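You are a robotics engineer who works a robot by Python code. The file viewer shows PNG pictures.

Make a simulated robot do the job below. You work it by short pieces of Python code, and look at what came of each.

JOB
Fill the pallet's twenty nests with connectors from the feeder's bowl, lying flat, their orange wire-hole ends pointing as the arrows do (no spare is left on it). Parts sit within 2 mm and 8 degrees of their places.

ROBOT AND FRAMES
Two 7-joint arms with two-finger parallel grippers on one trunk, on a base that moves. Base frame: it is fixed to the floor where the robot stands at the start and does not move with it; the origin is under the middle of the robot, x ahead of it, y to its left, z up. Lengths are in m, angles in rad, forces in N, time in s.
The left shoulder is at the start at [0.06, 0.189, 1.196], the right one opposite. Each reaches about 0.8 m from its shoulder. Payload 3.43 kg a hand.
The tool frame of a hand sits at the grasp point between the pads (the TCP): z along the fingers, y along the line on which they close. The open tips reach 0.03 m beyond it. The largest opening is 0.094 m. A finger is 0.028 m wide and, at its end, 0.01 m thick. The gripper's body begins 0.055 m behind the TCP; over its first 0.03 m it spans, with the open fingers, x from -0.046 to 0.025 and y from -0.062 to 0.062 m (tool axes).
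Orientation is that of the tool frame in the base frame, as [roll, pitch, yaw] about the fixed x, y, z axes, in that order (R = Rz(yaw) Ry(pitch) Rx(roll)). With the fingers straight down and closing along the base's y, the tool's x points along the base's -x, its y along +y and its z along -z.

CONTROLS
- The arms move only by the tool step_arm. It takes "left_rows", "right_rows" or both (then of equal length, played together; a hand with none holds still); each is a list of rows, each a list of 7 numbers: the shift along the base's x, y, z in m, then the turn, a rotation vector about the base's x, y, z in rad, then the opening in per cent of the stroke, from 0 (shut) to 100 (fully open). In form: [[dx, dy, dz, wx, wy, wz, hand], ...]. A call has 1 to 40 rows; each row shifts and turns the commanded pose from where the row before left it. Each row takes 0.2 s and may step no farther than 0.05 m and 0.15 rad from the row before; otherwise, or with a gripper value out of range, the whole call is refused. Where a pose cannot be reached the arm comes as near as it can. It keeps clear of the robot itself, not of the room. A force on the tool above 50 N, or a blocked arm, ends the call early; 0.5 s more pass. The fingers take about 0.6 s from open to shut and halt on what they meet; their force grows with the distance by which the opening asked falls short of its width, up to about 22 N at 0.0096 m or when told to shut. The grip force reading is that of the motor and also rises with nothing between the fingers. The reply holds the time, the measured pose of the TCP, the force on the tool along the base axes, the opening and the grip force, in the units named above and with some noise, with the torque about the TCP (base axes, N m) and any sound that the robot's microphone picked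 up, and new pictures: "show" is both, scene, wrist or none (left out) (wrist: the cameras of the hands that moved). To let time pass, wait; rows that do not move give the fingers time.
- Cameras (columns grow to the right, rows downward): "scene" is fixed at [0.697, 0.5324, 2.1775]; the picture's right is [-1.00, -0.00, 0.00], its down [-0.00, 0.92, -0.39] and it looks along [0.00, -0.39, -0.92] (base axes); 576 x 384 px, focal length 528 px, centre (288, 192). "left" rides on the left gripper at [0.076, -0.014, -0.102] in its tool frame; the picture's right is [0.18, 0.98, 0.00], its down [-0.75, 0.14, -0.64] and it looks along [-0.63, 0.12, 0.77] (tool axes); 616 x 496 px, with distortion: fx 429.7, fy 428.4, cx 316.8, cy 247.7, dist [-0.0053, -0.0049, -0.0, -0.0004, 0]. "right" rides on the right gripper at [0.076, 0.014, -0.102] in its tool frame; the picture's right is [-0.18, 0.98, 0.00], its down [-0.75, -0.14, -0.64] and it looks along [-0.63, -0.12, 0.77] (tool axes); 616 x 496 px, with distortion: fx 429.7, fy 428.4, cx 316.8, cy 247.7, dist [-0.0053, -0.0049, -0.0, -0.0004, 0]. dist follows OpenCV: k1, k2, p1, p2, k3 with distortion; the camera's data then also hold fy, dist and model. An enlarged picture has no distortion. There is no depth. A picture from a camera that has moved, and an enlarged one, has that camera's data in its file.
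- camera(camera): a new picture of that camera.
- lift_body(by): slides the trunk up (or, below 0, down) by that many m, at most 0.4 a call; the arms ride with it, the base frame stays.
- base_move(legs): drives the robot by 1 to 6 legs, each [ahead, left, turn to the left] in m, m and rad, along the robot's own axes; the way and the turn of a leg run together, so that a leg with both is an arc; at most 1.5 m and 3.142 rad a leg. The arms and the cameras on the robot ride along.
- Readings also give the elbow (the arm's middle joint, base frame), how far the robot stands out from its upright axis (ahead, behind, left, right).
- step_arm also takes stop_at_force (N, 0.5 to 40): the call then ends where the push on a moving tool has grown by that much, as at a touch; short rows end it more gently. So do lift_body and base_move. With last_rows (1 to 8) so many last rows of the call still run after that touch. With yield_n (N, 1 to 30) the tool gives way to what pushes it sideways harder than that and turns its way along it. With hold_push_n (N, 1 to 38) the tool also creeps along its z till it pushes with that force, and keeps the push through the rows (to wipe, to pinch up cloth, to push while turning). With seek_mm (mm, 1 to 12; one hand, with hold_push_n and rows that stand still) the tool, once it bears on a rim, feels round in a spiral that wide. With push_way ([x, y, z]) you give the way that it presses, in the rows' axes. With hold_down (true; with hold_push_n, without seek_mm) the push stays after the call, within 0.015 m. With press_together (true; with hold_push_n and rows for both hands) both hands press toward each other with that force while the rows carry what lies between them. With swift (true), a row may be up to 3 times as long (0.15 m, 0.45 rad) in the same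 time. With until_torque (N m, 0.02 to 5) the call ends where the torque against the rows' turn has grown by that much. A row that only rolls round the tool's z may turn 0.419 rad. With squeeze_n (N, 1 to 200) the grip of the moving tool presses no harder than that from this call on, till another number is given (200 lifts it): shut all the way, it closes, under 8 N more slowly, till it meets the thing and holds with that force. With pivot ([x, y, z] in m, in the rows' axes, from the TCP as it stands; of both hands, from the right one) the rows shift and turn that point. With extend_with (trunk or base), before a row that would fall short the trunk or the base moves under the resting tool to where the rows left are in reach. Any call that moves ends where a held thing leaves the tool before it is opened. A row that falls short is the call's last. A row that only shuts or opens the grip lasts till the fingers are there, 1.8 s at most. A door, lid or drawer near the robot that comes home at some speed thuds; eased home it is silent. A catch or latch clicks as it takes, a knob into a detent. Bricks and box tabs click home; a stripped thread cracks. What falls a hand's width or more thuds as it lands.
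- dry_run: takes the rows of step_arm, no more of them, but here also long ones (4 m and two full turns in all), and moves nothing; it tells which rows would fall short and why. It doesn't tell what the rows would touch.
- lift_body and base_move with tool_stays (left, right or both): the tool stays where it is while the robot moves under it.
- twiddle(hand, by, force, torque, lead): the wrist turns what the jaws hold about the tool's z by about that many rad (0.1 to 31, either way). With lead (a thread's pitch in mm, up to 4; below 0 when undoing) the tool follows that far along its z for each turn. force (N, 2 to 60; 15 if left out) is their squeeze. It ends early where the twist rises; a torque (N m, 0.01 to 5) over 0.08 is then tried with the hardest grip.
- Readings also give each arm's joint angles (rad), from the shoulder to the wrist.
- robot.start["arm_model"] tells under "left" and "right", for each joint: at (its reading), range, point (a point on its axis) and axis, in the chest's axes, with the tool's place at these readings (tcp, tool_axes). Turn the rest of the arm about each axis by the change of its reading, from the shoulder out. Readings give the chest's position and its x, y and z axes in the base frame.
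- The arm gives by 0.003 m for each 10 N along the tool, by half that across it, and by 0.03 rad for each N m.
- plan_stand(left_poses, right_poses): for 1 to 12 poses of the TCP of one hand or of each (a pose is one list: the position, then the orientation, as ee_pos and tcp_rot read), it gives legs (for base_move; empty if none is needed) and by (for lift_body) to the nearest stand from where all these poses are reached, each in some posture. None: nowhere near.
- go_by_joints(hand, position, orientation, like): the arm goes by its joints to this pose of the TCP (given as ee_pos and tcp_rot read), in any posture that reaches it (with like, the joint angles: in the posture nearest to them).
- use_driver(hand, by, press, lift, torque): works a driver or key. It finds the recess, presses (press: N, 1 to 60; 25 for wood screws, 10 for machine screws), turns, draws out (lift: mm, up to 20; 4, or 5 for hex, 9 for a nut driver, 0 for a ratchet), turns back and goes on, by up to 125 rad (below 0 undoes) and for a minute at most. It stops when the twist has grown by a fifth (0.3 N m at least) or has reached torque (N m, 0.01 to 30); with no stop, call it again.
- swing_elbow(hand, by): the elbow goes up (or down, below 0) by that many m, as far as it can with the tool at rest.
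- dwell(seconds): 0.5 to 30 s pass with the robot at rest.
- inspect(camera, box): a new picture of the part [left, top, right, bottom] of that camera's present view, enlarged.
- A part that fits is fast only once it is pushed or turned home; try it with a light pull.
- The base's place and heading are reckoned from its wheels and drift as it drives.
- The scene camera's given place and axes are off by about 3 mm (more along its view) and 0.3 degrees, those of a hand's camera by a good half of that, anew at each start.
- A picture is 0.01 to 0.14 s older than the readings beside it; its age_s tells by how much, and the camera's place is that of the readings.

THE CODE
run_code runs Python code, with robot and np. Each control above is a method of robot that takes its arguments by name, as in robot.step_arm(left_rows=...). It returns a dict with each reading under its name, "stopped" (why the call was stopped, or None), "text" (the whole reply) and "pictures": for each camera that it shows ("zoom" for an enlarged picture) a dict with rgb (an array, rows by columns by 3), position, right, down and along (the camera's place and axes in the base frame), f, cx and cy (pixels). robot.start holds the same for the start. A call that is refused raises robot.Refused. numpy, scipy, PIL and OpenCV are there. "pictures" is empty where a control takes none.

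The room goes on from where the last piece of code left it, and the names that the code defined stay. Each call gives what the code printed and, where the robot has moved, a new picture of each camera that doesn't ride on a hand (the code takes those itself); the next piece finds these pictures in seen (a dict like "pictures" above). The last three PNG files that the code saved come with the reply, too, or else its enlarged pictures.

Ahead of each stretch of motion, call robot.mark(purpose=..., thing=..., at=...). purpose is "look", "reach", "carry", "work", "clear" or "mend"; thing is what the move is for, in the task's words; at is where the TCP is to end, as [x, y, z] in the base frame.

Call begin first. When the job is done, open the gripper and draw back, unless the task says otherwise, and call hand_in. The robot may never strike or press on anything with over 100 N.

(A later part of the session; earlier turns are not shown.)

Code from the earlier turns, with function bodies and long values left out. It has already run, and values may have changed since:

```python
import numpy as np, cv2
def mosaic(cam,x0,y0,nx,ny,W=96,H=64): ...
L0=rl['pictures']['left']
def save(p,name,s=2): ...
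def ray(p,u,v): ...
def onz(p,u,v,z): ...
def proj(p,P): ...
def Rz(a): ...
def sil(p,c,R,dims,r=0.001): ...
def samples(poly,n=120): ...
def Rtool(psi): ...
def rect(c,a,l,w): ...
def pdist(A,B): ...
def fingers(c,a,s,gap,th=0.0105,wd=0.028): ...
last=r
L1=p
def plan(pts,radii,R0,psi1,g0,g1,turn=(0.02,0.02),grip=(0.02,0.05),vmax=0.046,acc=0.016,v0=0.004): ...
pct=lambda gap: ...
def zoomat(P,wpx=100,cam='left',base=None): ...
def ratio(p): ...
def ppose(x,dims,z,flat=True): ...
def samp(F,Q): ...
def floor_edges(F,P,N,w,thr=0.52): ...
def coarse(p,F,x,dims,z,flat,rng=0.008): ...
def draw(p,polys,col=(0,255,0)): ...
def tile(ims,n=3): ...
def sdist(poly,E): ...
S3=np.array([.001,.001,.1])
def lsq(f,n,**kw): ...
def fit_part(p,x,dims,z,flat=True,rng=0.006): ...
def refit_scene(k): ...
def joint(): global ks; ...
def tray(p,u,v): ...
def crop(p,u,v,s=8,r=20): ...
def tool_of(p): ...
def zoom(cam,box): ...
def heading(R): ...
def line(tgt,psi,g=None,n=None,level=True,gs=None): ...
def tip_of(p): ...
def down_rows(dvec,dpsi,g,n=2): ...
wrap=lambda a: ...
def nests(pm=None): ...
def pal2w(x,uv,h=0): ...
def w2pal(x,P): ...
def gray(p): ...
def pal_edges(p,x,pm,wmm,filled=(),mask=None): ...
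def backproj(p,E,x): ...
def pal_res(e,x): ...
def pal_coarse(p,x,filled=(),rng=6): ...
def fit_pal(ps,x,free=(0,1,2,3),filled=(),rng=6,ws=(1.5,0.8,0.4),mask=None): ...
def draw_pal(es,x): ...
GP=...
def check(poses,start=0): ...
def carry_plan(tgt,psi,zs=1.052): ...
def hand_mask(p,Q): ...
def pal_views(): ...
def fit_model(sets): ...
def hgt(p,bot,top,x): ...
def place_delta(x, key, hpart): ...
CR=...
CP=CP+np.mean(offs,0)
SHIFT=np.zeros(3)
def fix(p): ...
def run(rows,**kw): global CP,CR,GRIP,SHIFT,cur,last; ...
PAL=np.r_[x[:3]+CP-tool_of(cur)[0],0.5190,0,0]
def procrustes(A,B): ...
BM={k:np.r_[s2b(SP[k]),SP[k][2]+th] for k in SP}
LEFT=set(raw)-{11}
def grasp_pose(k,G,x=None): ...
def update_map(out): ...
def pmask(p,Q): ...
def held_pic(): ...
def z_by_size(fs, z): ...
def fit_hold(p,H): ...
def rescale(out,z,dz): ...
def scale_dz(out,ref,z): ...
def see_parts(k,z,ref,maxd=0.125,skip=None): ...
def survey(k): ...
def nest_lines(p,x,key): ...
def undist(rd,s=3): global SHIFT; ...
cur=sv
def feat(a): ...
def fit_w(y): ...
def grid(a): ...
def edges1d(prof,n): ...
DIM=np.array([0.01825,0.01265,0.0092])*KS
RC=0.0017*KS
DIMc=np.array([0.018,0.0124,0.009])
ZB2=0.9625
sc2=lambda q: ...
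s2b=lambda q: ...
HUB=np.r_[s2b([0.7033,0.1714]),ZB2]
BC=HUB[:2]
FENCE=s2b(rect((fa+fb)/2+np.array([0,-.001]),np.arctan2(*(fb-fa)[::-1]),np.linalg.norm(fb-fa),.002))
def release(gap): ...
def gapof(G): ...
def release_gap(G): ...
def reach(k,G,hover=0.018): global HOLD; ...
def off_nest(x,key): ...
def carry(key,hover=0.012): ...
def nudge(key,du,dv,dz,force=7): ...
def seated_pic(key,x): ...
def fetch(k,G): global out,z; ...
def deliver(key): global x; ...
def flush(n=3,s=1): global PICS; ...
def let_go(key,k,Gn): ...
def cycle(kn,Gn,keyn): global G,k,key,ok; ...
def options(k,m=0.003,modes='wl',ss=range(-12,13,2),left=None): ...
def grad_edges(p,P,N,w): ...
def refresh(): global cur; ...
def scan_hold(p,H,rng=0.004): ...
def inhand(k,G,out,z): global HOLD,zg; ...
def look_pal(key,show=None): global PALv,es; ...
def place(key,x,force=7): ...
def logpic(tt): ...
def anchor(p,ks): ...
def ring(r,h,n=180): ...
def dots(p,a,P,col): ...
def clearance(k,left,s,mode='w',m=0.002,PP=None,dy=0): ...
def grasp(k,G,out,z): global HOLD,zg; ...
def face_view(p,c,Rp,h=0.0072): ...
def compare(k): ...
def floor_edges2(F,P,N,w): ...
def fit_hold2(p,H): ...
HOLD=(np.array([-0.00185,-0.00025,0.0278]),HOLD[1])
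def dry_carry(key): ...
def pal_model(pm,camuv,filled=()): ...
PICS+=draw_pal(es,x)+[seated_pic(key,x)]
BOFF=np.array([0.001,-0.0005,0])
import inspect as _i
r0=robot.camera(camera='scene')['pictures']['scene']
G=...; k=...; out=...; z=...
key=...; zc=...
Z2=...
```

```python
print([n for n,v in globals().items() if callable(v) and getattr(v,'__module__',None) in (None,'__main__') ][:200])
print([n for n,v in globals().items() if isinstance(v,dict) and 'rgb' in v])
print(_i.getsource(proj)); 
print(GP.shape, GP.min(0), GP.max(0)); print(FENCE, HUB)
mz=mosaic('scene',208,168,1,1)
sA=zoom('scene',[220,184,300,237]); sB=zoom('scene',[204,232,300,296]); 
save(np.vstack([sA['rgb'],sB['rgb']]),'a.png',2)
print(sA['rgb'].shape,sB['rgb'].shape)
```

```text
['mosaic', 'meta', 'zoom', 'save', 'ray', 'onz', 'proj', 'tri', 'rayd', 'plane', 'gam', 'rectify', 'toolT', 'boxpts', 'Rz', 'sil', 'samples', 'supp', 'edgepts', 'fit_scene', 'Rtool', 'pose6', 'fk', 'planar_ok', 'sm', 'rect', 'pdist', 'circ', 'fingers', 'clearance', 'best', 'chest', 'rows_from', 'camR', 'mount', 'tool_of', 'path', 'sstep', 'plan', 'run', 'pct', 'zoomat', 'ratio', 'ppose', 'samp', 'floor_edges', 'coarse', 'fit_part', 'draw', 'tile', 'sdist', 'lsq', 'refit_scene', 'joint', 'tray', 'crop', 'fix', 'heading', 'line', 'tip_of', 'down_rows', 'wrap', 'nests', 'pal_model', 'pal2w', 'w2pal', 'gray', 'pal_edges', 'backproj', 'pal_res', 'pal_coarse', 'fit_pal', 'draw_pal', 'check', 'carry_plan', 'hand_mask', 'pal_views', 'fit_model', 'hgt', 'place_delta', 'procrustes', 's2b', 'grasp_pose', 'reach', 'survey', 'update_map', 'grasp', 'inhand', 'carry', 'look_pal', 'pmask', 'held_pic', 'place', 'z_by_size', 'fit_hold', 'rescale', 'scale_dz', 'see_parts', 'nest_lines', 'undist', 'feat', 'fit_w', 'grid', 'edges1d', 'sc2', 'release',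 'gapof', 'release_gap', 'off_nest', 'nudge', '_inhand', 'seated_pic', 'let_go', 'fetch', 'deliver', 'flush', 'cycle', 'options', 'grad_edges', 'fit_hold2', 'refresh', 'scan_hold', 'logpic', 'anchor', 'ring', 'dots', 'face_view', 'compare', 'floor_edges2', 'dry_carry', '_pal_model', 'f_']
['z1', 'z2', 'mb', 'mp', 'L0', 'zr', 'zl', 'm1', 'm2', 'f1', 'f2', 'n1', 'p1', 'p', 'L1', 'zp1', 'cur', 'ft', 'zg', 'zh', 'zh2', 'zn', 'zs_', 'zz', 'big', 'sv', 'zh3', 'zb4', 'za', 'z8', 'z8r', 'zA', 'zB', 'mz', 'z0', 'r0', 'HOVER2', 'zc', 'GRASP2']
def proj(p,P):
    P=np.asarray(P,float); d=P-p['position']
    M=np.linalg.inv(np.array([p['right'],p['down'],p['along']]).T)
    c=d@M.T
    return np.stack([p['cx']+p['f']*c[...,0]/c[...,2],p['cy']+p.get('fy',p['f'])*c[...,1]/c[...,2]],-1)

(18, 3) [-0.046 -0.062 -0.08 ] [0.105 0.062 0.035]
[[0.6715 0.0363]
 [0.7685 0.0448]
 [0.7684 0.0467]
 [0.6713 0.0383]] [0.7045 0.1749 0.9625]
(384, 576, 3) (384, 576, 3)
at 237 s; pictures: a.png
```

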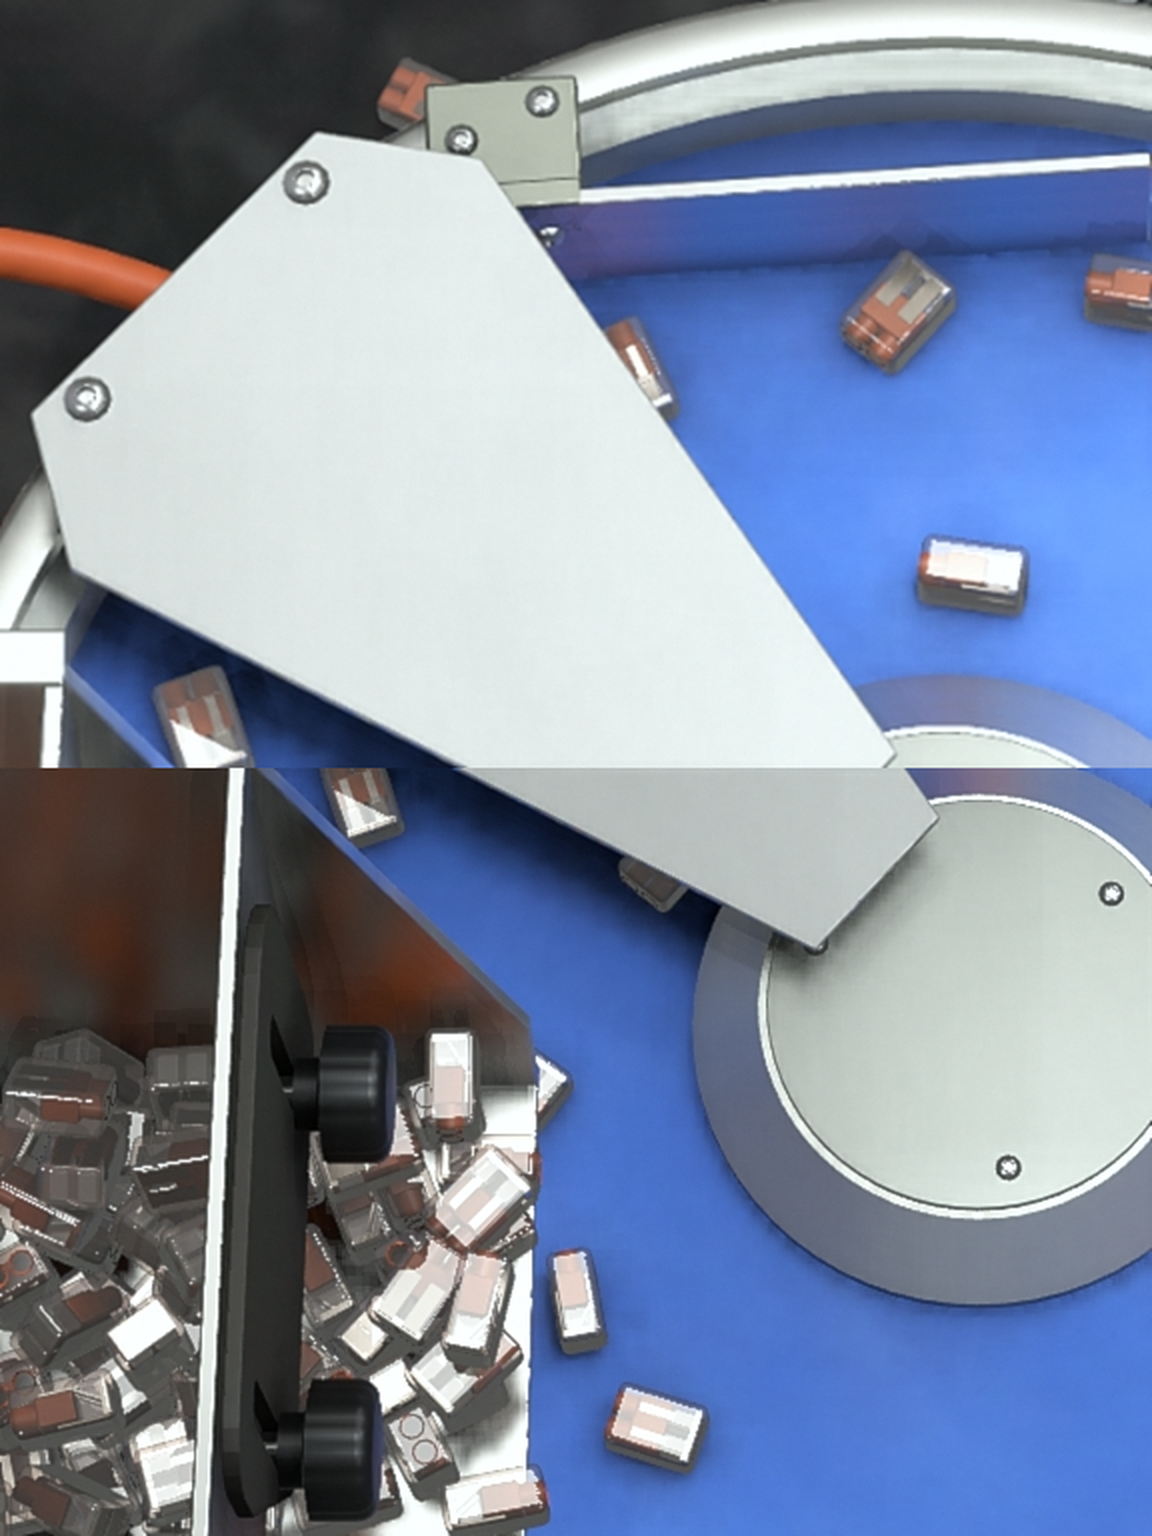

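```python
pr=robot.camera(camera='right')['pictures']['right'];pl=robot.camera(camera='left')['pictures']['left']
st=robot.start['pictures'];print(st.keys())
PICS.clear()
for p_ in [pr,pl,L0,L1]+[st[k_] for k_ in st if k_!='scene']:
    print(np.round(p_['position'],3),np.round(p_['along'],2),p_['rgb'].shape,proj(p_,np.array([0.788,0.25,1.04])))
    PICS.append(p_['rgb'])
flush(2,1)
```

```text
dict_keys(['scene', 'right', 'left'])
[ 0.108 -0.228  1.282] [ 0.05 -0.64 -0.77] (496, 616, 3) [-3368.052   2682.4547]
[ 0.529 -0.197  0.91 ] [ 0.49  0.42 -0.77] (496, 616, 3) [ 663.4672 1160.5762]
[0.29  0.174 1.272] [ 0.63  0.12 -0.77] (496, 616, 3) [302.1685 450.7184]
[ 0.36  -0.191  1.272] [ 0.28 -0.58 -0.77] (496, 616, 3) [ 6103.083  -2830.3399]
[ 0.262 -0.08   1.282] [ 0.63 -0.12 -0.77] (496, 616, 3) [696.4004 421.0679]
[0.29  0.174 1.272] [ 0.63  0.12 -0.77] (496, 616, 3) [302.1685 450.7184]
at 237 s; pictures: a.png
```

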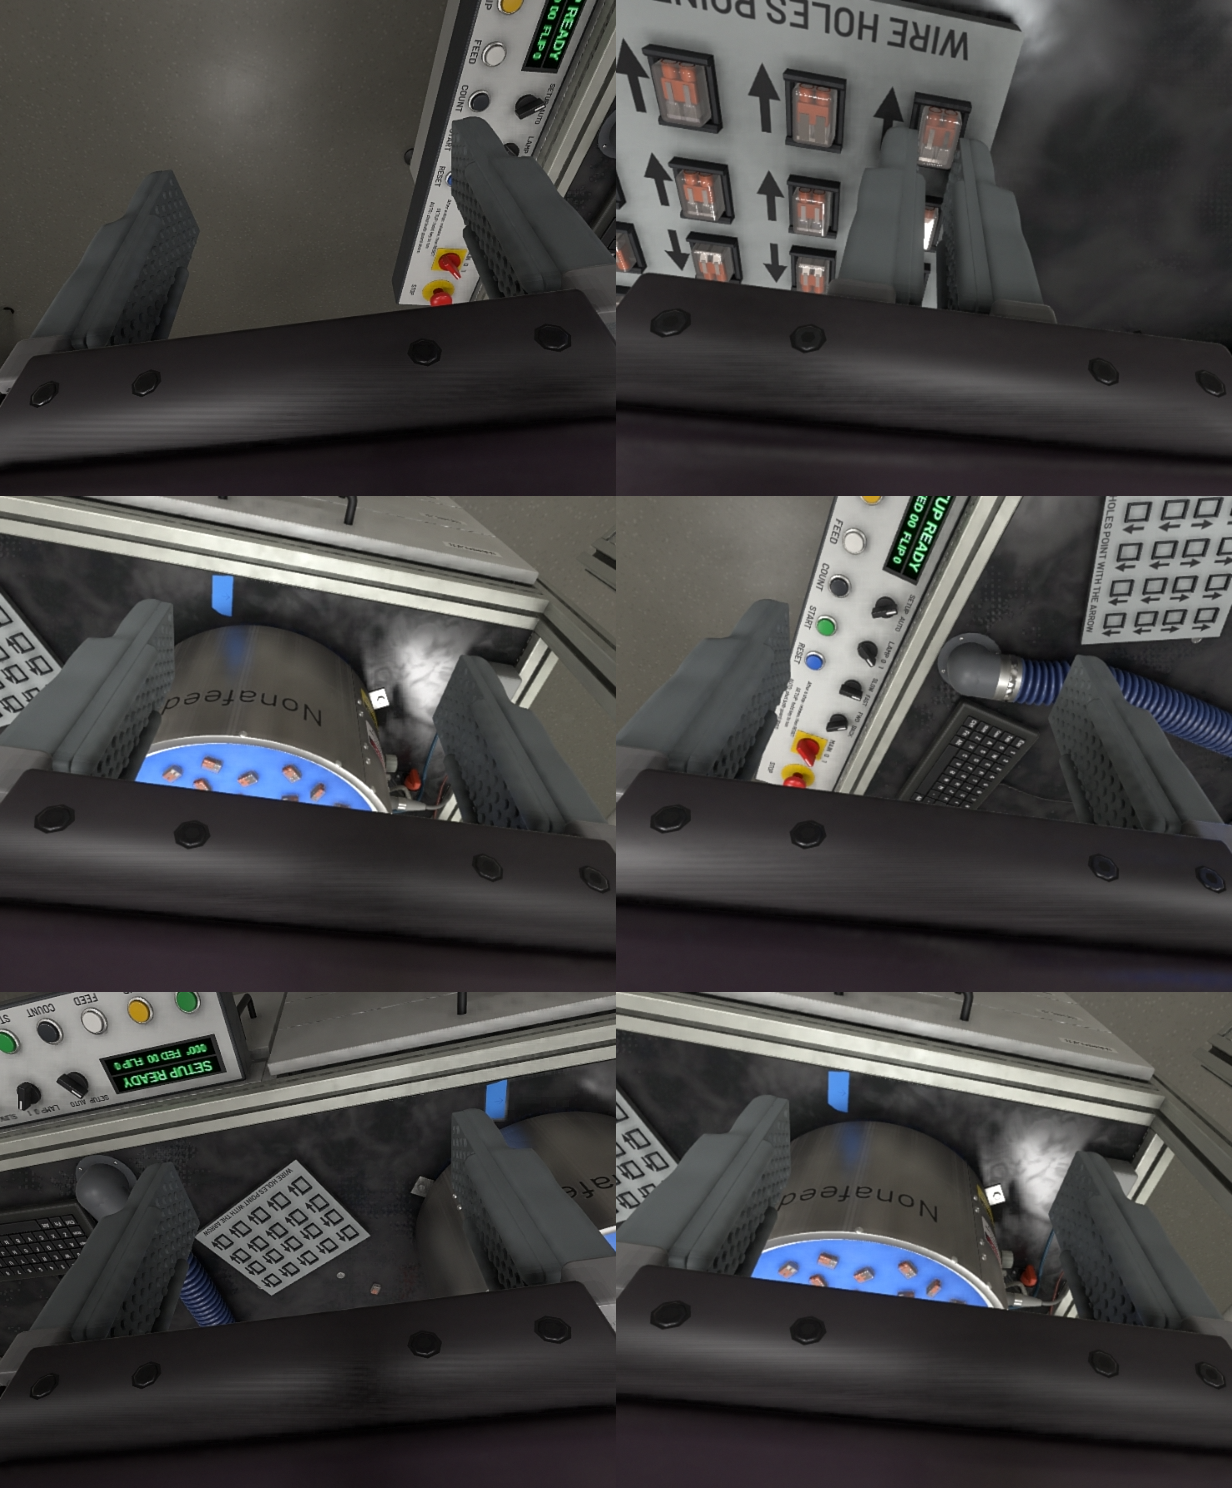

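```python
t,R=tool_of(cur)
zf=zoom('left',[170,110,420,311])
def face_img(p,t,R,xp,ys=(-0.04,0.04),zs=(-0.03,0.04),res=0.0001):
    Y,Z=np.meshgrid(np.arange(ys[0],ys[1],res),np.arange(zs[0],zs[1],res))
    P=t+np.stack([np.full_like(Y,xp),Y,Z],-1)@R.T
    uv=proj(p,P).astype(np.float32)
    im=cv2.remap(p['rgb'],uv[...,0],uv[...,1],cv2.INTER_CUBIC)
    im=np.clip((im.astype(float)-30)*1.8,0,255).astype(np.uint8).copy()
    for y in np.arange(ys[0],ys[1],0.005):
        i=int(round((y-ys[0])/res));cv2.line(im,(i,0),(i,12),(255,255,0),1);cv2.putText(im,'%d'%round(y*1000),(i+2,24),0,0.4,(255,255,0))
    for z_ in np.arange(zs[0],zs[1],0.005):
        i=int(round((z_-zs[0])/res));cv2.line(im,(0,i),(12,i),(255,255,0),1);cv2.putText(im,'%d'%round(z_*1000),(14,i+4),0,0.4,(255,255,0))
    return im
import cv2
im=face_img(zf,t,R,0.014)
save(im,'a.png',1.5);save(zf['rgb'],'b.png',2);save(Z2[2]['rgb'],'c.png',2)
print(last['left_finger_gap'])
```

```text
0.0119
at 237 s; pictures: a.png, b.png, c.png
```

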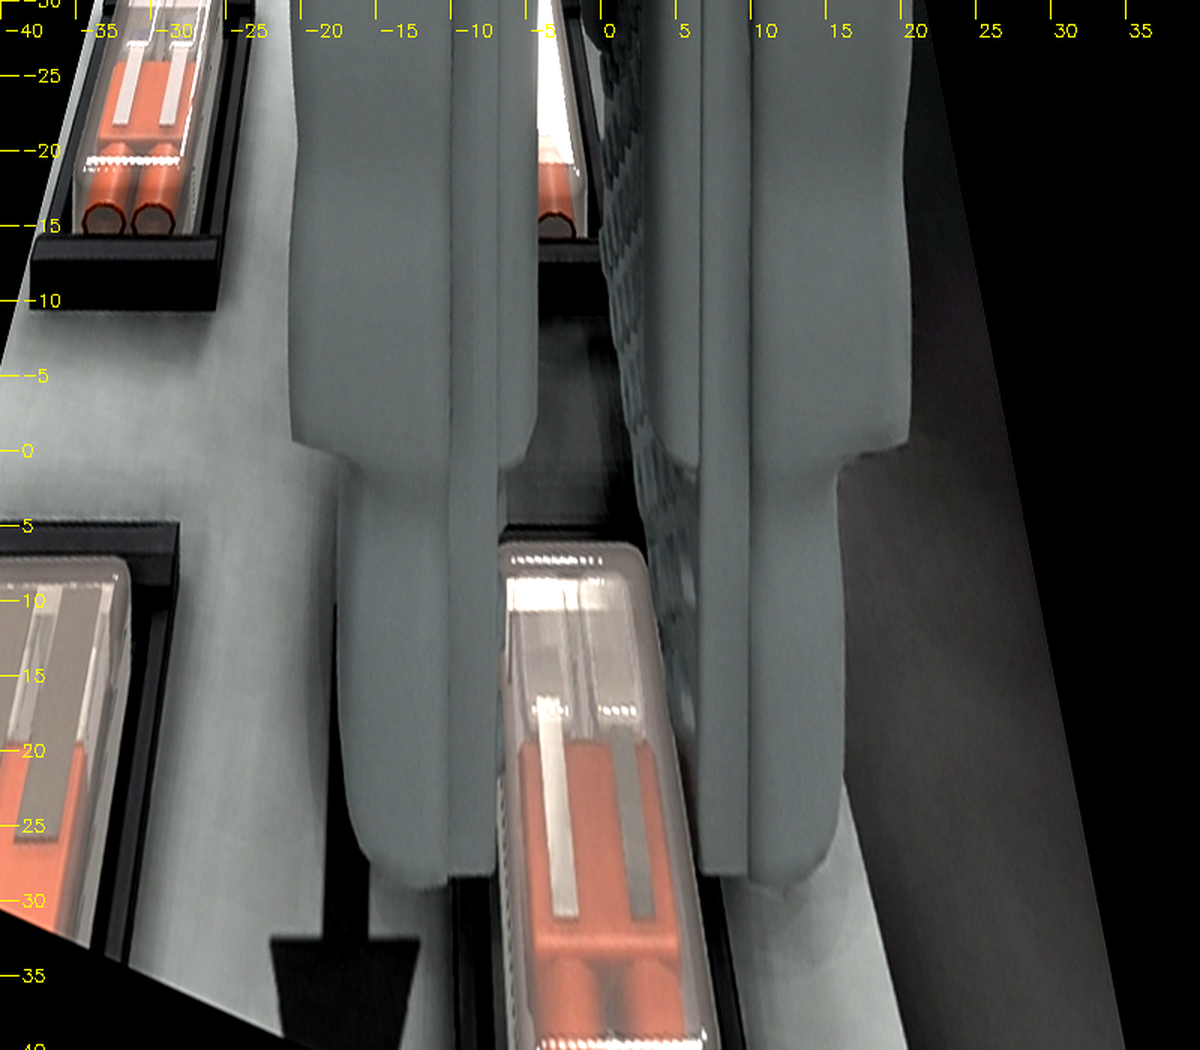

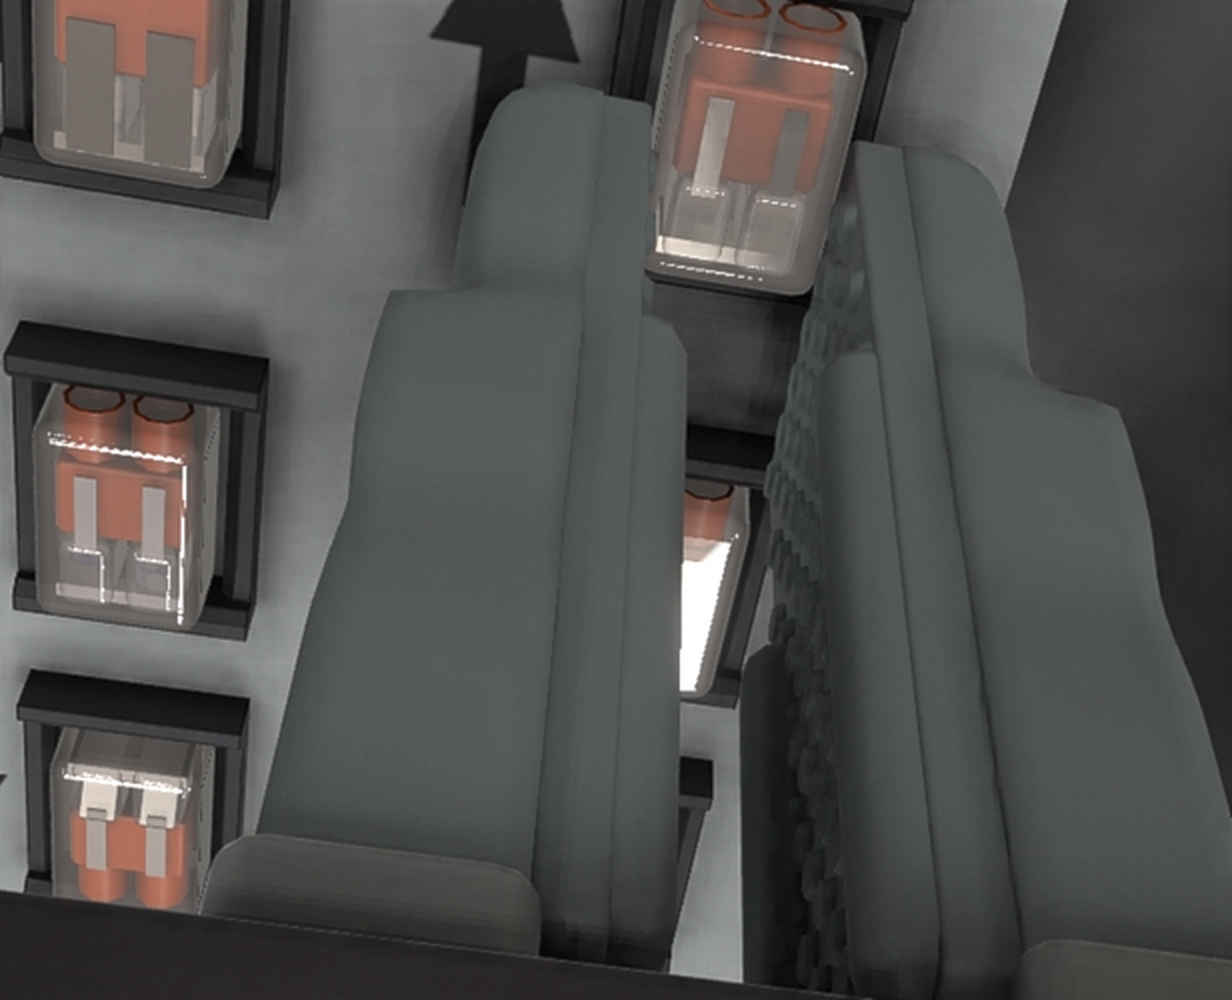

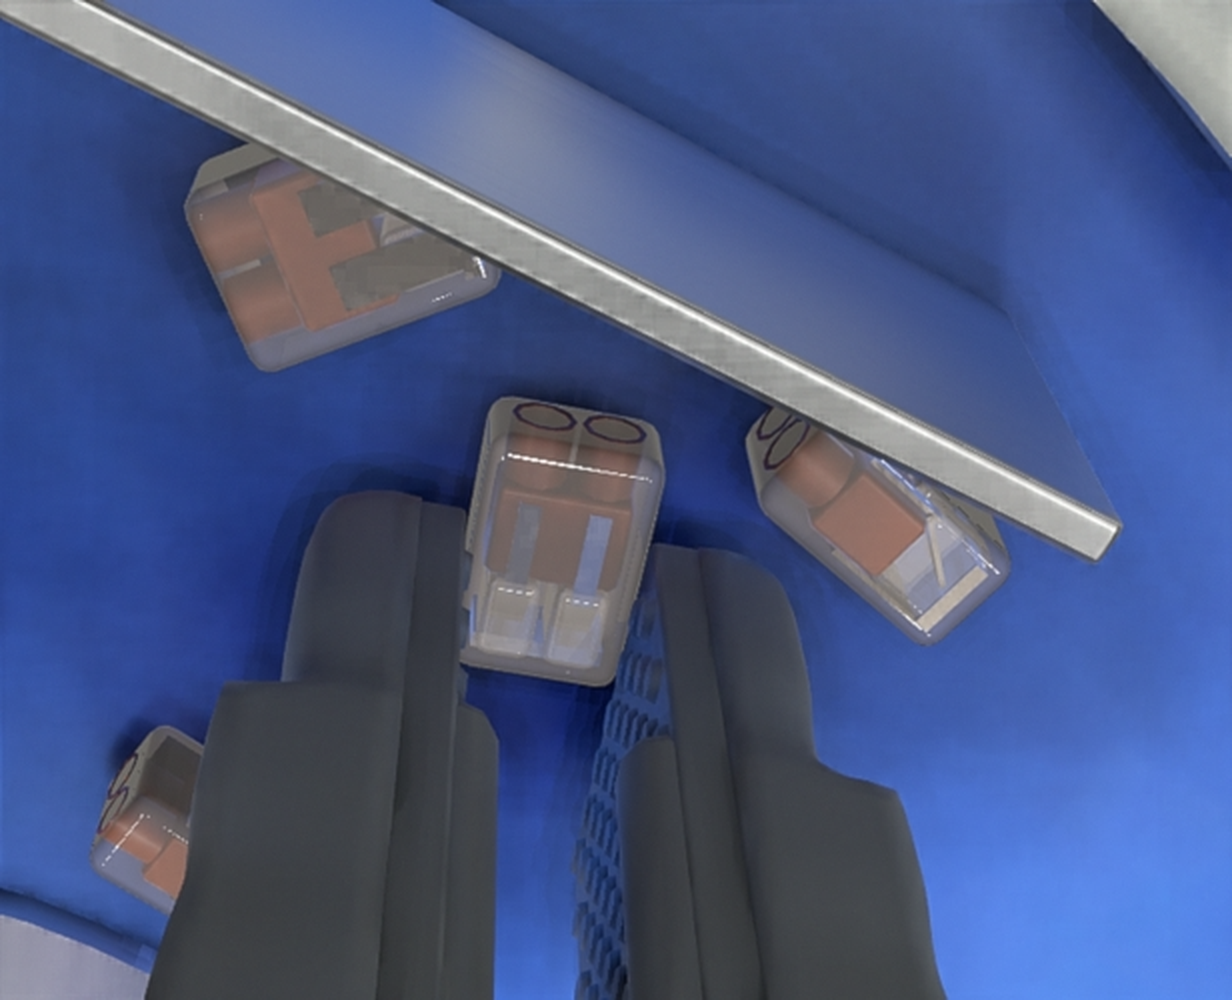

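```python
print(GP)
n30=pal2w(PAL,nests()[(3,0)],0.0045);print('nest',n30,PAL)
psi_=PAL[3]+np.pi
for sx in (0.012,0.017):
    T=n30-Rtool(psi_)@np.array([sx,0,0.029]);Q=T+GP@Rtool(psi_).T
    print(sx,T,np.round((np.linalg.norm(Q[:,:2]-BC,axis=1)-0.18)*1000,1))
t,R=tool_of(cur)
u,v=proj(r0,t+[0,0,0.08]);zs2=zoom('scene',[int(u-48),int(v-32),int(u+48),int(v+32)])
im=cv2.resize(zs2['rgb'],None,fx=2,fy=2,interpolation=cv2.INTER_CUBIC);im=np.clip(im*1.5,0,255).astype(np.uint8)
im0=im.copy()
for zz_ in (-0.055,-0.085):
    B=np.array([[-.046,-.062,zz_],[.025,-.062,zz_],[.025,.062,zz_],[-.046,.062,zz_]])
    cv2.polylines(im,[np.round(proj(zs2,t+B@R.T)*2).astype(np.int32)],True,(0,255,0),1)
save(np.vstack([im0,im]),'a.png',1)
```

```text
[[-0.02  -0.022  0.035]
 [-0.02   0.022  0.035]
 [ 0.02  -0.022  0.035]
 [ 0.02   0.022  0.035]
 [-0.017 -0.032 -0.01 ]
 [-0.017  0.032 -0.01 ]
 [ 0.017 -0.032 -0.01 ]
 [ 0.017  0.032 -0.01 ]
 [-0.046 -0.062 -0.055]
 [-0.046  0.    -0.055]
 [-0.046  0.062 -0.055]
 [ 0.025 -0.062 -0.055]
 [ 0.025  0.    -0.055]
 [ 0.025  0.062 -0.055]
 [ 0.06  -0.04  -0.08 ]
 [ 0.06   0.01  -0.08 ]
 [ 0.105 -0.04  -0.08 ]
 [ 0.105  0.01  -0.08 ]]
nest [ 0.6733 -0.099   0.7766] [ 0.6653 -0.1958  0.7721  0.519   0.      0.    ]
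0.012 [ 0.6837 -0.0931  0.8056] [ 97.3  59.4 118.3  83.4 107.5  52.8 124.9  73.9 123.2  66.   11.7 154.5 103.6  58.1 156.7 119.4 186.6 152.6]
0.017 [ 0.6881 -0.0906  0.8056] [ 95.   56.7 115.5  80.2 105.3  50.  122.2  70.6 121.5  63.9   9.  151.9 100.5  54.5 153.6 115.9 183.1 148.8]
at 237 s; pictures: a.png
```

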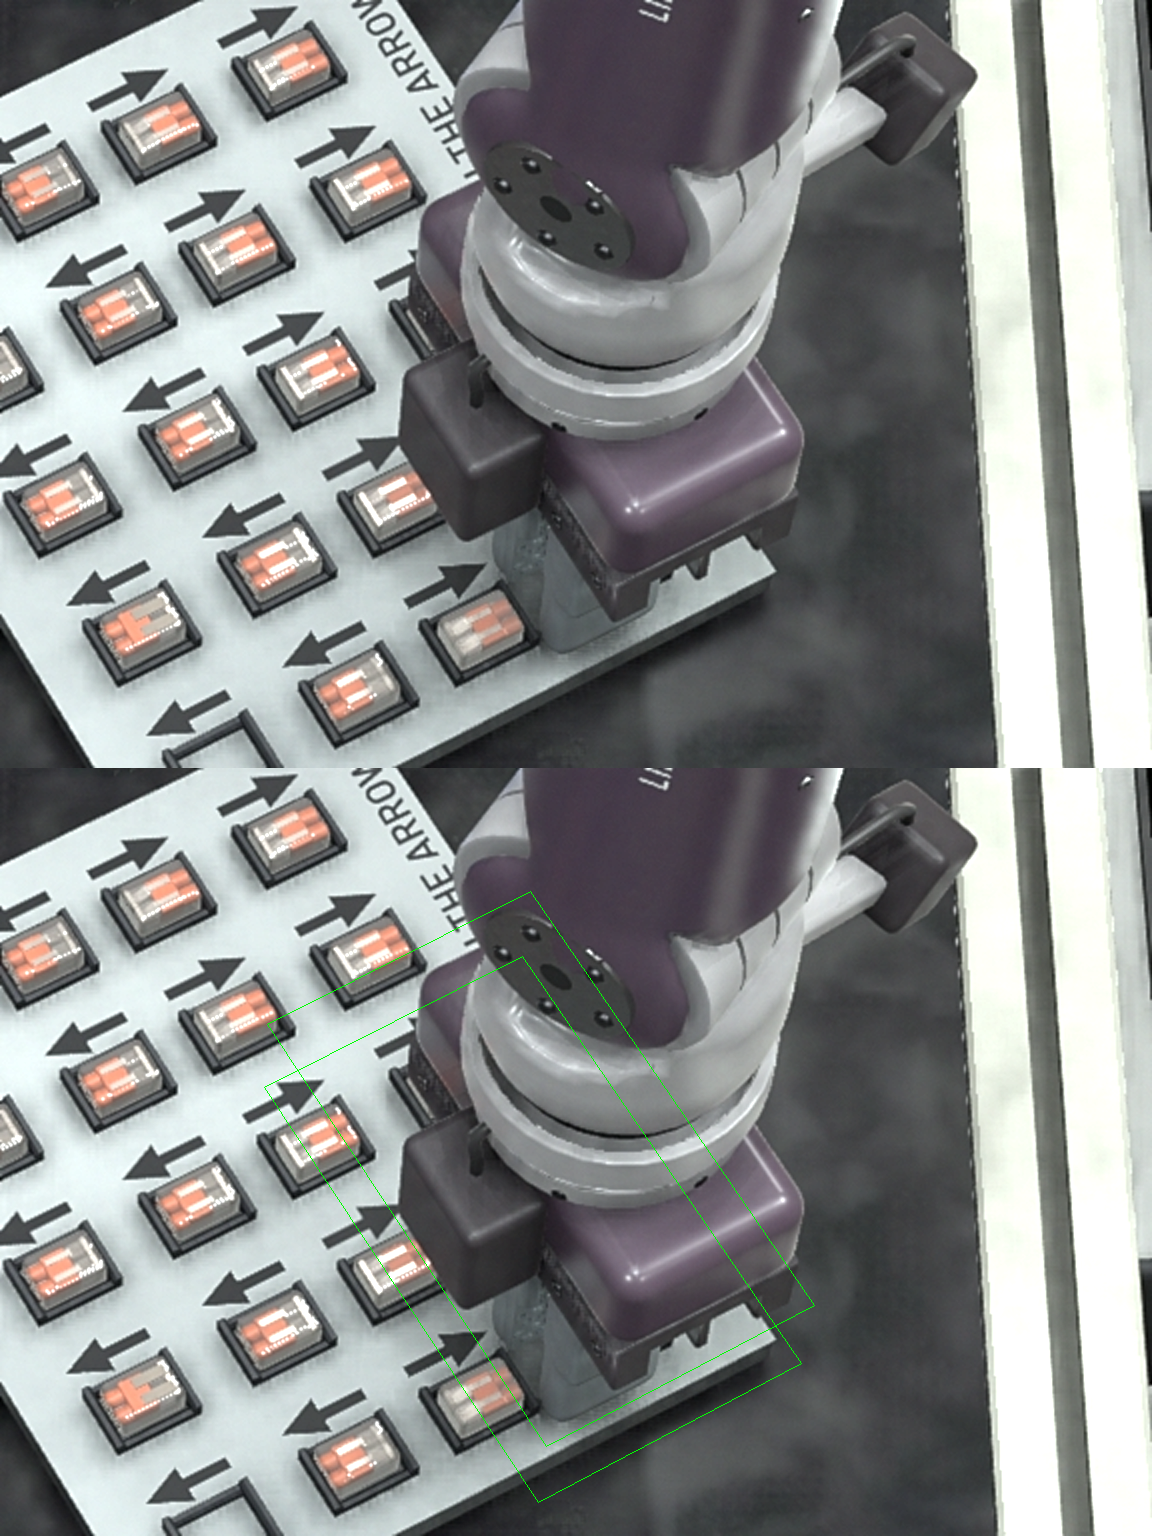

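```python
def skew_pose(x1,delta,s,W,m):
    # TCP xy and psi for a pinch on the orange end, tool x toward the fence
    psi=x1[2]+np.pi+delta;R=Rtool(psi)
    ext=(9-1.6)*np.sin(delta)+(6.2-1.6)*np.cos(delta)+1.6
    py=(ext+m-W/2)/1000     # part centre's tool y
    return x1[:2]-(R@np.array([s/1000,py,0]))[:2],psi,py
def skew_clear(x1,delta,s,W,m,fence=FENCE):
    c,psi,py=skew_pose(x1,delta,s,W,m);R=Rtool(psi)
    e=fence[2]-fence[3];e=e/np.linalg.norm(e);nf=np.array([-e[1],e[0]])
    d=lambda X,TH:((c+(R@np.array([X,-(W/2+TH),0]))[:2]/1000-fence[3])@nf)*1000
    nb=min((pdist(F,rect(BM[j][:2],BM[j][2],DIMc[0],DIMc[2]))*1000,j) for F in fingers(c,psi,0,W/1000) for j in (31,32))
    return dict(tip_sharp=round(d(14,10),1),tip=round(d(12,10),1),shoulder=round(min(d(12,14.5),d(9,15.2)),1),worst=round(d(14,14.5),1),nb=(round(nb[0],1),nb[1]))
def push_sim(delta,s,W,m,rho):
    # 2D, tool frame: pad at -y moves +y; part axis (toward the gripped end) a
    c=np.array([s,(9-1.6)*np.sin(delta)+4.6*np.cos(delta)+1.6+m-W/2]);d=delta;g=W/2
    while True:
        g-=0.02
        a=np.array([-np.cos(d),-np.sin(d)]);b=np.array([np.sin(d),-np.cos(d)])
        q=c+7.4*a+4.6*b+[0,-1.6];pen=-g-q[1]
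        if pen>0:
            if d>0:
                r=q-c;v=np.array([0,pen]);A=np.eye(2)+np.outer([-r[1],r[0]],[-r[1],r[0]])/rho**2
                vc=np.linalg.solve(A,v);w=(r[0]*vc[1]-r[1]*vc[0])/rho**2;c=c+vc;d=d+w
            else: c=c+[0,pen];d=0
        other=c[1]+(6.2+(14-c[0])*np.sin(d))/np.cos(d)
        if other>=g: return round(np.degrees(d),1),round(c[0],1),round(2*g,1)
for dl,s_,W in [(0,17,16),(6,16.5,20),(8,16,22),(10,16,24),(10,15.5,24),(12,15.5,26),(15,15,28),(20,14,30)]:
    print(dl,s_,W,skew_clear(BM[1],np.radians(dl),s_,W,1.2),[push_sim(np.radians(dl),s_,W,1.2,r_) for r_ in (6,10)])
```

```text
0 17 16 {'tip_sharp': np.float64(1.3), 'tip': np.float64(2.7), 'shoulder': np.float64(-0.4), 'worst': np.float64(-1.9), 'nb': (np.float64(12.0), 32)} [(np.float64(0.0), np.float64(17.0), 12.4), (np.float64(0.0), np.float64(17.0), 12.4)]
6 16.5 20 {'tip_sharp': np.float64(2.0), 'tip': np.float64(3.6), 'shoulder': np.float64(0.8), 'worst': np.float64(-0.8), 'nb': (np.float64(5.4), 32)} [(np.float64(0.0), np.float64(17.2), 12.4), (np.float64(0.6), np.float64(17.1), 12.4)]
8 16 22 {'tip_sharp': np.float64(2.0), 'tip': np.float64(3.6), 'shoulder': np.float64(1.0), 'worst': np.float64(-0.6), 'nb': (np.float64(5.2), 32)} [(np.float64(0.0), np.float64(16.9), 12.4), (np.float64(0.6), np.float64(16.9), 12.4)]
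10 16 24 {'tip_sharp': np.float64(2.5), 'tip': np.float64(4.1), 'shoulder': np.float64(1.6), 'worst': np.float64(-0.1), 'nb': (np.float64(4.8), 32)} [(np.float64(0.0), np.float64(17.2), 12.4), (np.float64(0.7), np.float64(17.1), 12.4)]
10 15.5 24 {'tip_sharp': np.float64(2.0), 'tip': np.float64(3.7), 'shoulder': np.float64(1.2), 'worst': np.float64(-0.5), 'nb': (np.float64(5.2), 32)} [(np.float64(0.0), np.float64(16.7), 12.4), (np.float64(0.7), np.float64(16.6), 12.4)]
12 15.5 26 {'tip_sharp': np.float64(2.5), 'tip': np.float64(4.2), 'shoulder': np.float64(1.8), 'worst': np.float64(0.1), 'nb': (np.float64(5.0), 32)} [(np.float64(0.0), np.float64(17.0), 12.4), (np.float64(0.9), np.float64(16.9), 12.4)]
15 15 28 {'tip_sharp': np.float64(2.8), 'tip': np.float64(4.5), 'shoulder': np.float64(2.3), 'worst': np.float64(0.6), 'nb': (np.float64(5.7), 32)} [(np.float64(0.0), np.float64(16.9), 12.4), (np.float64(2.5), np.float64(16.6), 12.6)]
20 14 30 {'tip_sharp': np.float64(3.2), 'tip': np.float64(5.0), 'shoulder': np.float64(3.2), 'worst': np.float64(1.4), 'nb': (np.float64(7.9), 32)} [(np.float64(0.0), np.float64(16.6), 12.4), (np.float64(7.3), np.float64(15.7), 13.1)]
at 237 s; pictures: none, as the robot has not moved
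```

```python
def pl_(p,a,b):
    o,d1=ray(p,*a);_,d2=ray(p,*b);n=np.cross(d1,d2);return o,n/np.linalg.norm(n)
oh,nh=pl_(zc,(62,0),(290,495))
E_=[]
for uv in [(480/2,160/2),(895/2,760/2)]:
    o,d=ray(sA,*uv);s_=((oh-o)@nh)/(d@nh);E_.append(o+s_*d);print('tri',(o+s_*d).round(4),'at 1.0',onz(sA,*uv,1.0).round(4))
print('hand only', [[onz(zc,*uv,z_).round(4).tolist() for uv in [(62,0),(290,495)]] for z_ in (0.995,1.0,1.005)])
PE=np.array(E_);e=(PE[1]-PE[0])[:2];e/=np.linalg.norm(e);npl=np.array([-e[1],e[0]]);print(npl)
for dl,s_,W in [(0,17,16),(8,16,22),(10,16,24),(12,15.5,26),(15,15,30),(20,14,32)]:
    c,psi,py=skew_pose(BM[1],np.radians(dl),s_,W,1.3);R=Rtool(psi)
    print(dl,c.round(4),[round(((c+(R@np.array([X,-(W/2+TH),0]))[:2]/1000-PE[0][:2])@npl)*1000,1) for X,TH in((-14,10),(-12,14.5),(-9,15.2),(-14,15))])
```

```text
tri [0.781  0.0404 1.012 ] at 1.0 [0.7819 0.0354 1.    ]
tri [0.7113 0.143  1.0053] at 1.0 [0.7114 0.1412 1.    ]
hand only [[[0.776, 0.0648, 0.995], [0.7417, 0.1119, 0.995]], [[0.7739, 0.0626, 1.0], [0.741, 0.1077, 1.0]], [[0.7717, 0.0603, 1.005], [0.7404, 0.1034, 1.005]]]
[-0.8273 -0.5618]
0 [0.725  0.0669] [np.float64(12.9), np.float64(13.6), np.float64(16.3), np.float64(11.5)]
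8 [0.7208 0.0684] [np.float64(12.7), np.float64(12.6), np.float64(15.1), np.float64(10.6)]
10 [0.7196 0.0689] [np.float64(12.4), np.float64(12.2), np.float64(14.6), np.float64(10.2)]
12 [0.7181 0.069 ] [np.float64(12.7), np.float64(12.3), np.float64(14.6), np.float64(10.3)]
15 [0.7156 0.0694] [np.float64(12.8), np.float64(12.2), np.float64(14.4), np.float64(10.2)]
20 [0.7134 0.0687] [np.float64(13.4), np.float64(12.3), np.float64(14.3), np.float64(10.4)]
at 237 s; pictures: none, as the robot has not moved
```

```python
DL,S1,W1,M1=np.radians(15),15,30,1.3
def fence_clear(poses,gap,fence=FENCE,top=0.9985):
    e=fence[2]-fence[3];L=np.linalg.norm(e);e=e/L;nf=np.array([-e[1],e[0]]);out_=[]
    pts=[[sx*X/1000,sy*(gap/2+TH/1000),zz/1000] for sx in(1,-1) for sy in(1,-1) for X,TH,zs_ in((14,0,range(30,-31,-4)),(14,10,range(30,-31,-4)),(12,14.5,range(8,-31,-4))) for zz in zs_]
    pts=np.array(pts)
    for (p0,R0),(p1,R1) in zip(poses[:-1],poses[1:]):
        m_=1
        for u_ in np.linspace(0,1,8):
            Q=p0+(p1-p0)*u_+pts@R1.T;dn=(Q[:,:2]-fence[3])@nf;dn=np.maximum(dn,-0.002-dn)
            m_=min(m_,np.hypot(np.maximum(dn,0),np.maximum(Q[:,2]-top,0)).min())
        out_.append(round(m_*1000,1))
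    return out_
c,psi,py=skew_pose(BM[1],DL,S1,W1,M1)
BM[99]=np.r_[c+[0.0012,0.0040],psi]
Gn=dict(mode='w',s=0,m=(W1/1000-DIMc[1])/2,psi=np.degrees(psi),r=0.028)
tgt=np.r_[BM[99][:2],ZB2+0.03+0.02]+BOFF
a=np.array([CP[0],CP[1],1.032]);b=np.array([tgt[0],tgt[1],1.066]);L=np.linalg.norm((b-a)[:2])
ss=np.linspace(0,1,100);rr=np.linalg.norm(a[:2]+ss[:,None]*(b-a)[:2]-BC,axis=1);free=L*ss[np.argmax(rr<0.19)]
rows,poses=plan([CP,a,b,tgt],[(a[2]-CP[2]-0.02,free),(min(0.06,L-free),0.028)],CR,psi,GRIP,GRIP,turn=(0.03,0.04),grip=None)
fc=fence_clear(poses,0.030);print(fc,[p_.round(3).tolist() for p_,_ in poses[-5:]],check(poses[:-3]))
assert min(fc)>4.5
PICS.clear()
try:
    let_go(key,k,Gn);ok=False
    reach(99,Gn,hover=0.02);k=1
    PICS.append(cur['rgb'])
    c1,Rp,D=ppose(BM[1]+[0.0015,0.001,0],DIM,ZB2)
    zp=zoomat(c1,130);PICS.append(draw(zp,[sil(zp,c1,Rp,D,RC)]))
    zw=zoom('left',[130,20,430,262]);PICS.append(zw['rgb'])
finally:
    flush(2,1)
```

```text
[np.float64(142.7), np.float64(140.1), np.float64(133.3), np.float64(120.9), np.float64(101.3), np.float64(76.1), np.float64(47.7), np.float64(28.1), np.float64(27.6), np.float64(20.6), np.float64(5.7), np.float64(6.0)] [[0.675, 0.001, 1.055], [0.697, 0.039, 1.06], [0.716, 0.07, 1.049], [0.718, 0.073, 1.024], [0.718, 0.073, 1.012]] 20.3
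t 238.0 tcp [ 587.9 -146.4  807.1] e [-1.3 -0.9 -1.4] psi 209.3 dpsi 0.05 tilt [-3.  4.] F [0.4, -0.4, -0.4] gap 0.0177 gf 0.0 cz 1.2007
  pallet [-0.1  1.  -0.8  0.3 -4.7  0. ] (202, 0.015) off [-0.18  0.37  0.66]
reach 99 13 rows, clear 20.3 gap 30.0 turn 36
t 241.0 tcp [ 717.8   72.9 1012.5] e [-0.8 -0.7  0.8] psi 245.9 dpsi 0.3 tilt [-3.  5.] F [-0.2, -0.1, -0.7] gap 0.0296 gf 0.0 cz 1.2007
at 241 s; pictures: scene, a.png
```

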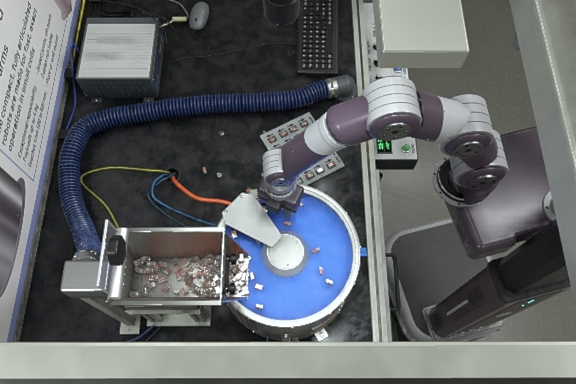

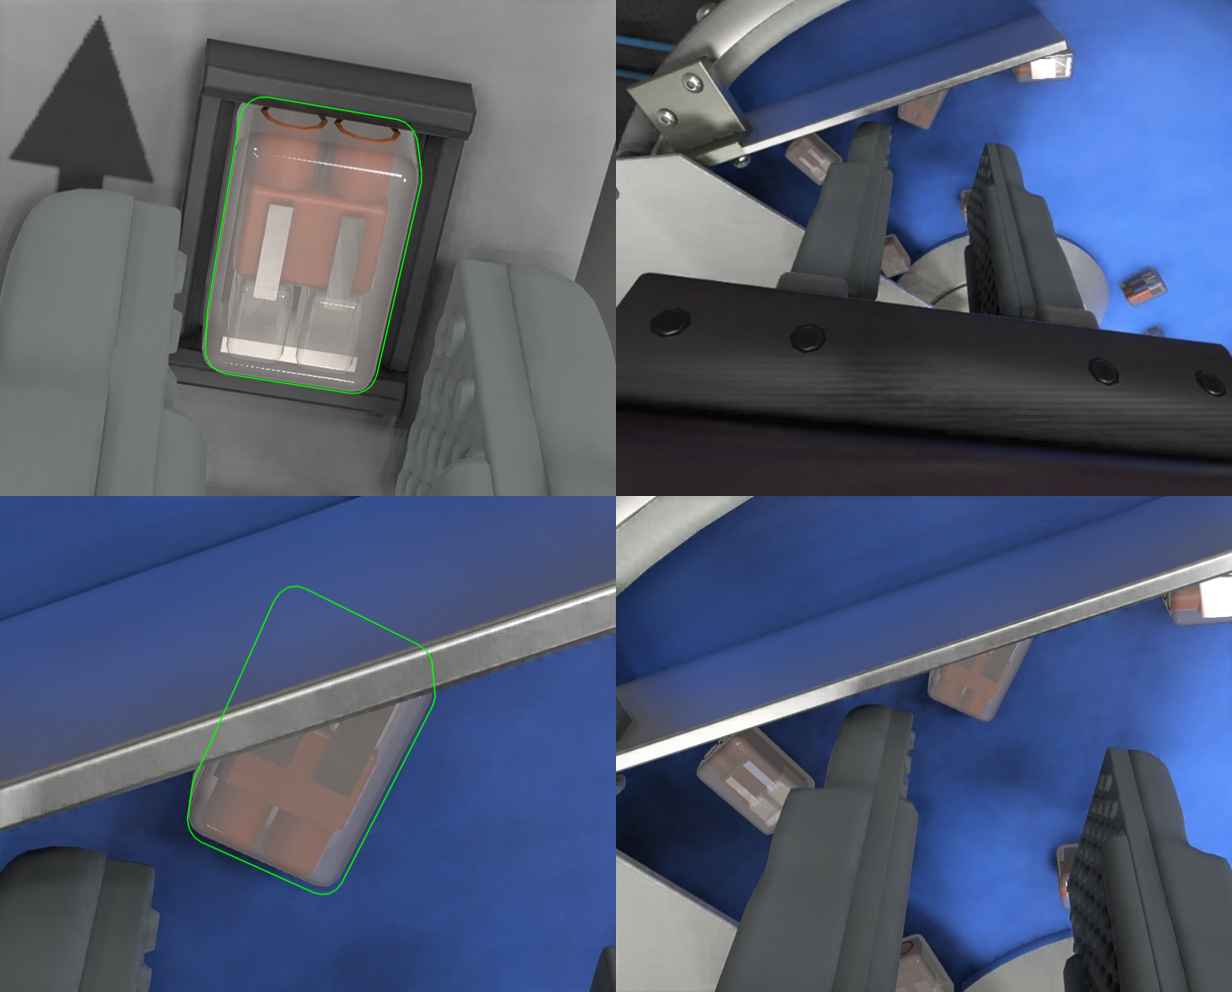

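```python
z=ZB2+SHIFT[2]/2
F=ratio(zp);x1=BM[1]+[0.0015,0.001,0]
below=lambda P,mg=8:P[:,1]>331+(133-331)*P[:,0]/616+mg
for ww in (14,8,5):
    P,N=samples(sil(zp,*ppose(x1,DIM,z),RC),200);E,okk=floor_edges(F,P,N,ww);okk&=below(P,14);E=E[okk]
    s_=lsq(lambda y:sdist(sil(zp,*ppose(x1+S3*y,DIM,z),RC),E),3,loss='cauchy',f_scale=1.5);x1=x1+S3*(s_.x-1)
print('part',(x1*[1000,1000,57.3]).round(2),'vs map',((x1-BM[1])*[1000,1000,57.3]).round(2),len(E),np.sqrt(np.median(s_.fun**2)),'z',z)
# second view (at the grasp of connector 2) for the heading
p2=Z2[2];F2=ratio(p2);x2=BM[1]+[0.0017,0.0017,0]
for ww in (8,5,3):
    P,N=samples(sil(p2,*ppose(x2,DIM,ZB2),RC),200);E2,okk=floor_edges(F2,P,N,ww);okk&=P[:,1]>(10+(280-10)*P[:,0]/548+6);E2=E2[okk]
    s_=lsq(lambda y:sdist(sil(p2,*ppose(x2+S3*y,DIM,ZB2),RC),E2),3,loss='cauchy',f_scale=1);x2=x2+S3*(s_.x-1)
print('view2',(x2*[1000,1000,57.3]).round(2),len(E2))
bo=[onz(zp,*uv,z+0.0005) for uv in [(0,122),(350,0)]];e=(bo[1]-bo[0])[:2];e/=np.linalg.norm(e);nf=np.array([e[1],-e[0]]);nf*=np.sign(nf[1])
print('fence dir',np.degrees(np.arctan2(-e[1],-e[0])))
for zt in (0.992,0.995,0.9975,1.0):
    print(zt,[np.round((onz(zp,*uv,zt)[:2]-bo[0][:2])@nf*1000,2) for uv in [(0,289),(616,88),(0,331),(616,133)]])
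print('part centre to outer face',(x1[:2]-bo[0][:2])@nf*1000)
PICS.clear();PICS.append(draw(zp,[sil(zp,*ppose(x1,DIM,z),RC)]));PICS.append(draw(p2,[sil(p2,*ppose(x2,DIM,ZB2),RC)]));flush(2,1)
```

```text
part [716.09  54.11  50.48] vs map [ 1.47  0.71 -0.17] 98 0.27976899432209673 z 0.9620998524130873
view2 [715.58  54.77  50.44] 111
fence dir 4.573875642009566
0.992 [np.float64(1.71), np.float64(1.86), np.float64(4.18), np.float64(4.36)]
0.995 [np.float64(0.72), np.float64(0.87), np.float64(3.13), np.float64(3.3)]
0.9975 [np.float64(-0.1), np.float64(0.04), np.float64(2.26), np.float64(2.42)]
1.0 [np.float64(-0.93), np.float64(-0.78), np.float64(1.38), np.float64(1.55)]
part centre to outer face 14.051098589424551
at 241 s; pictures: a.png
```

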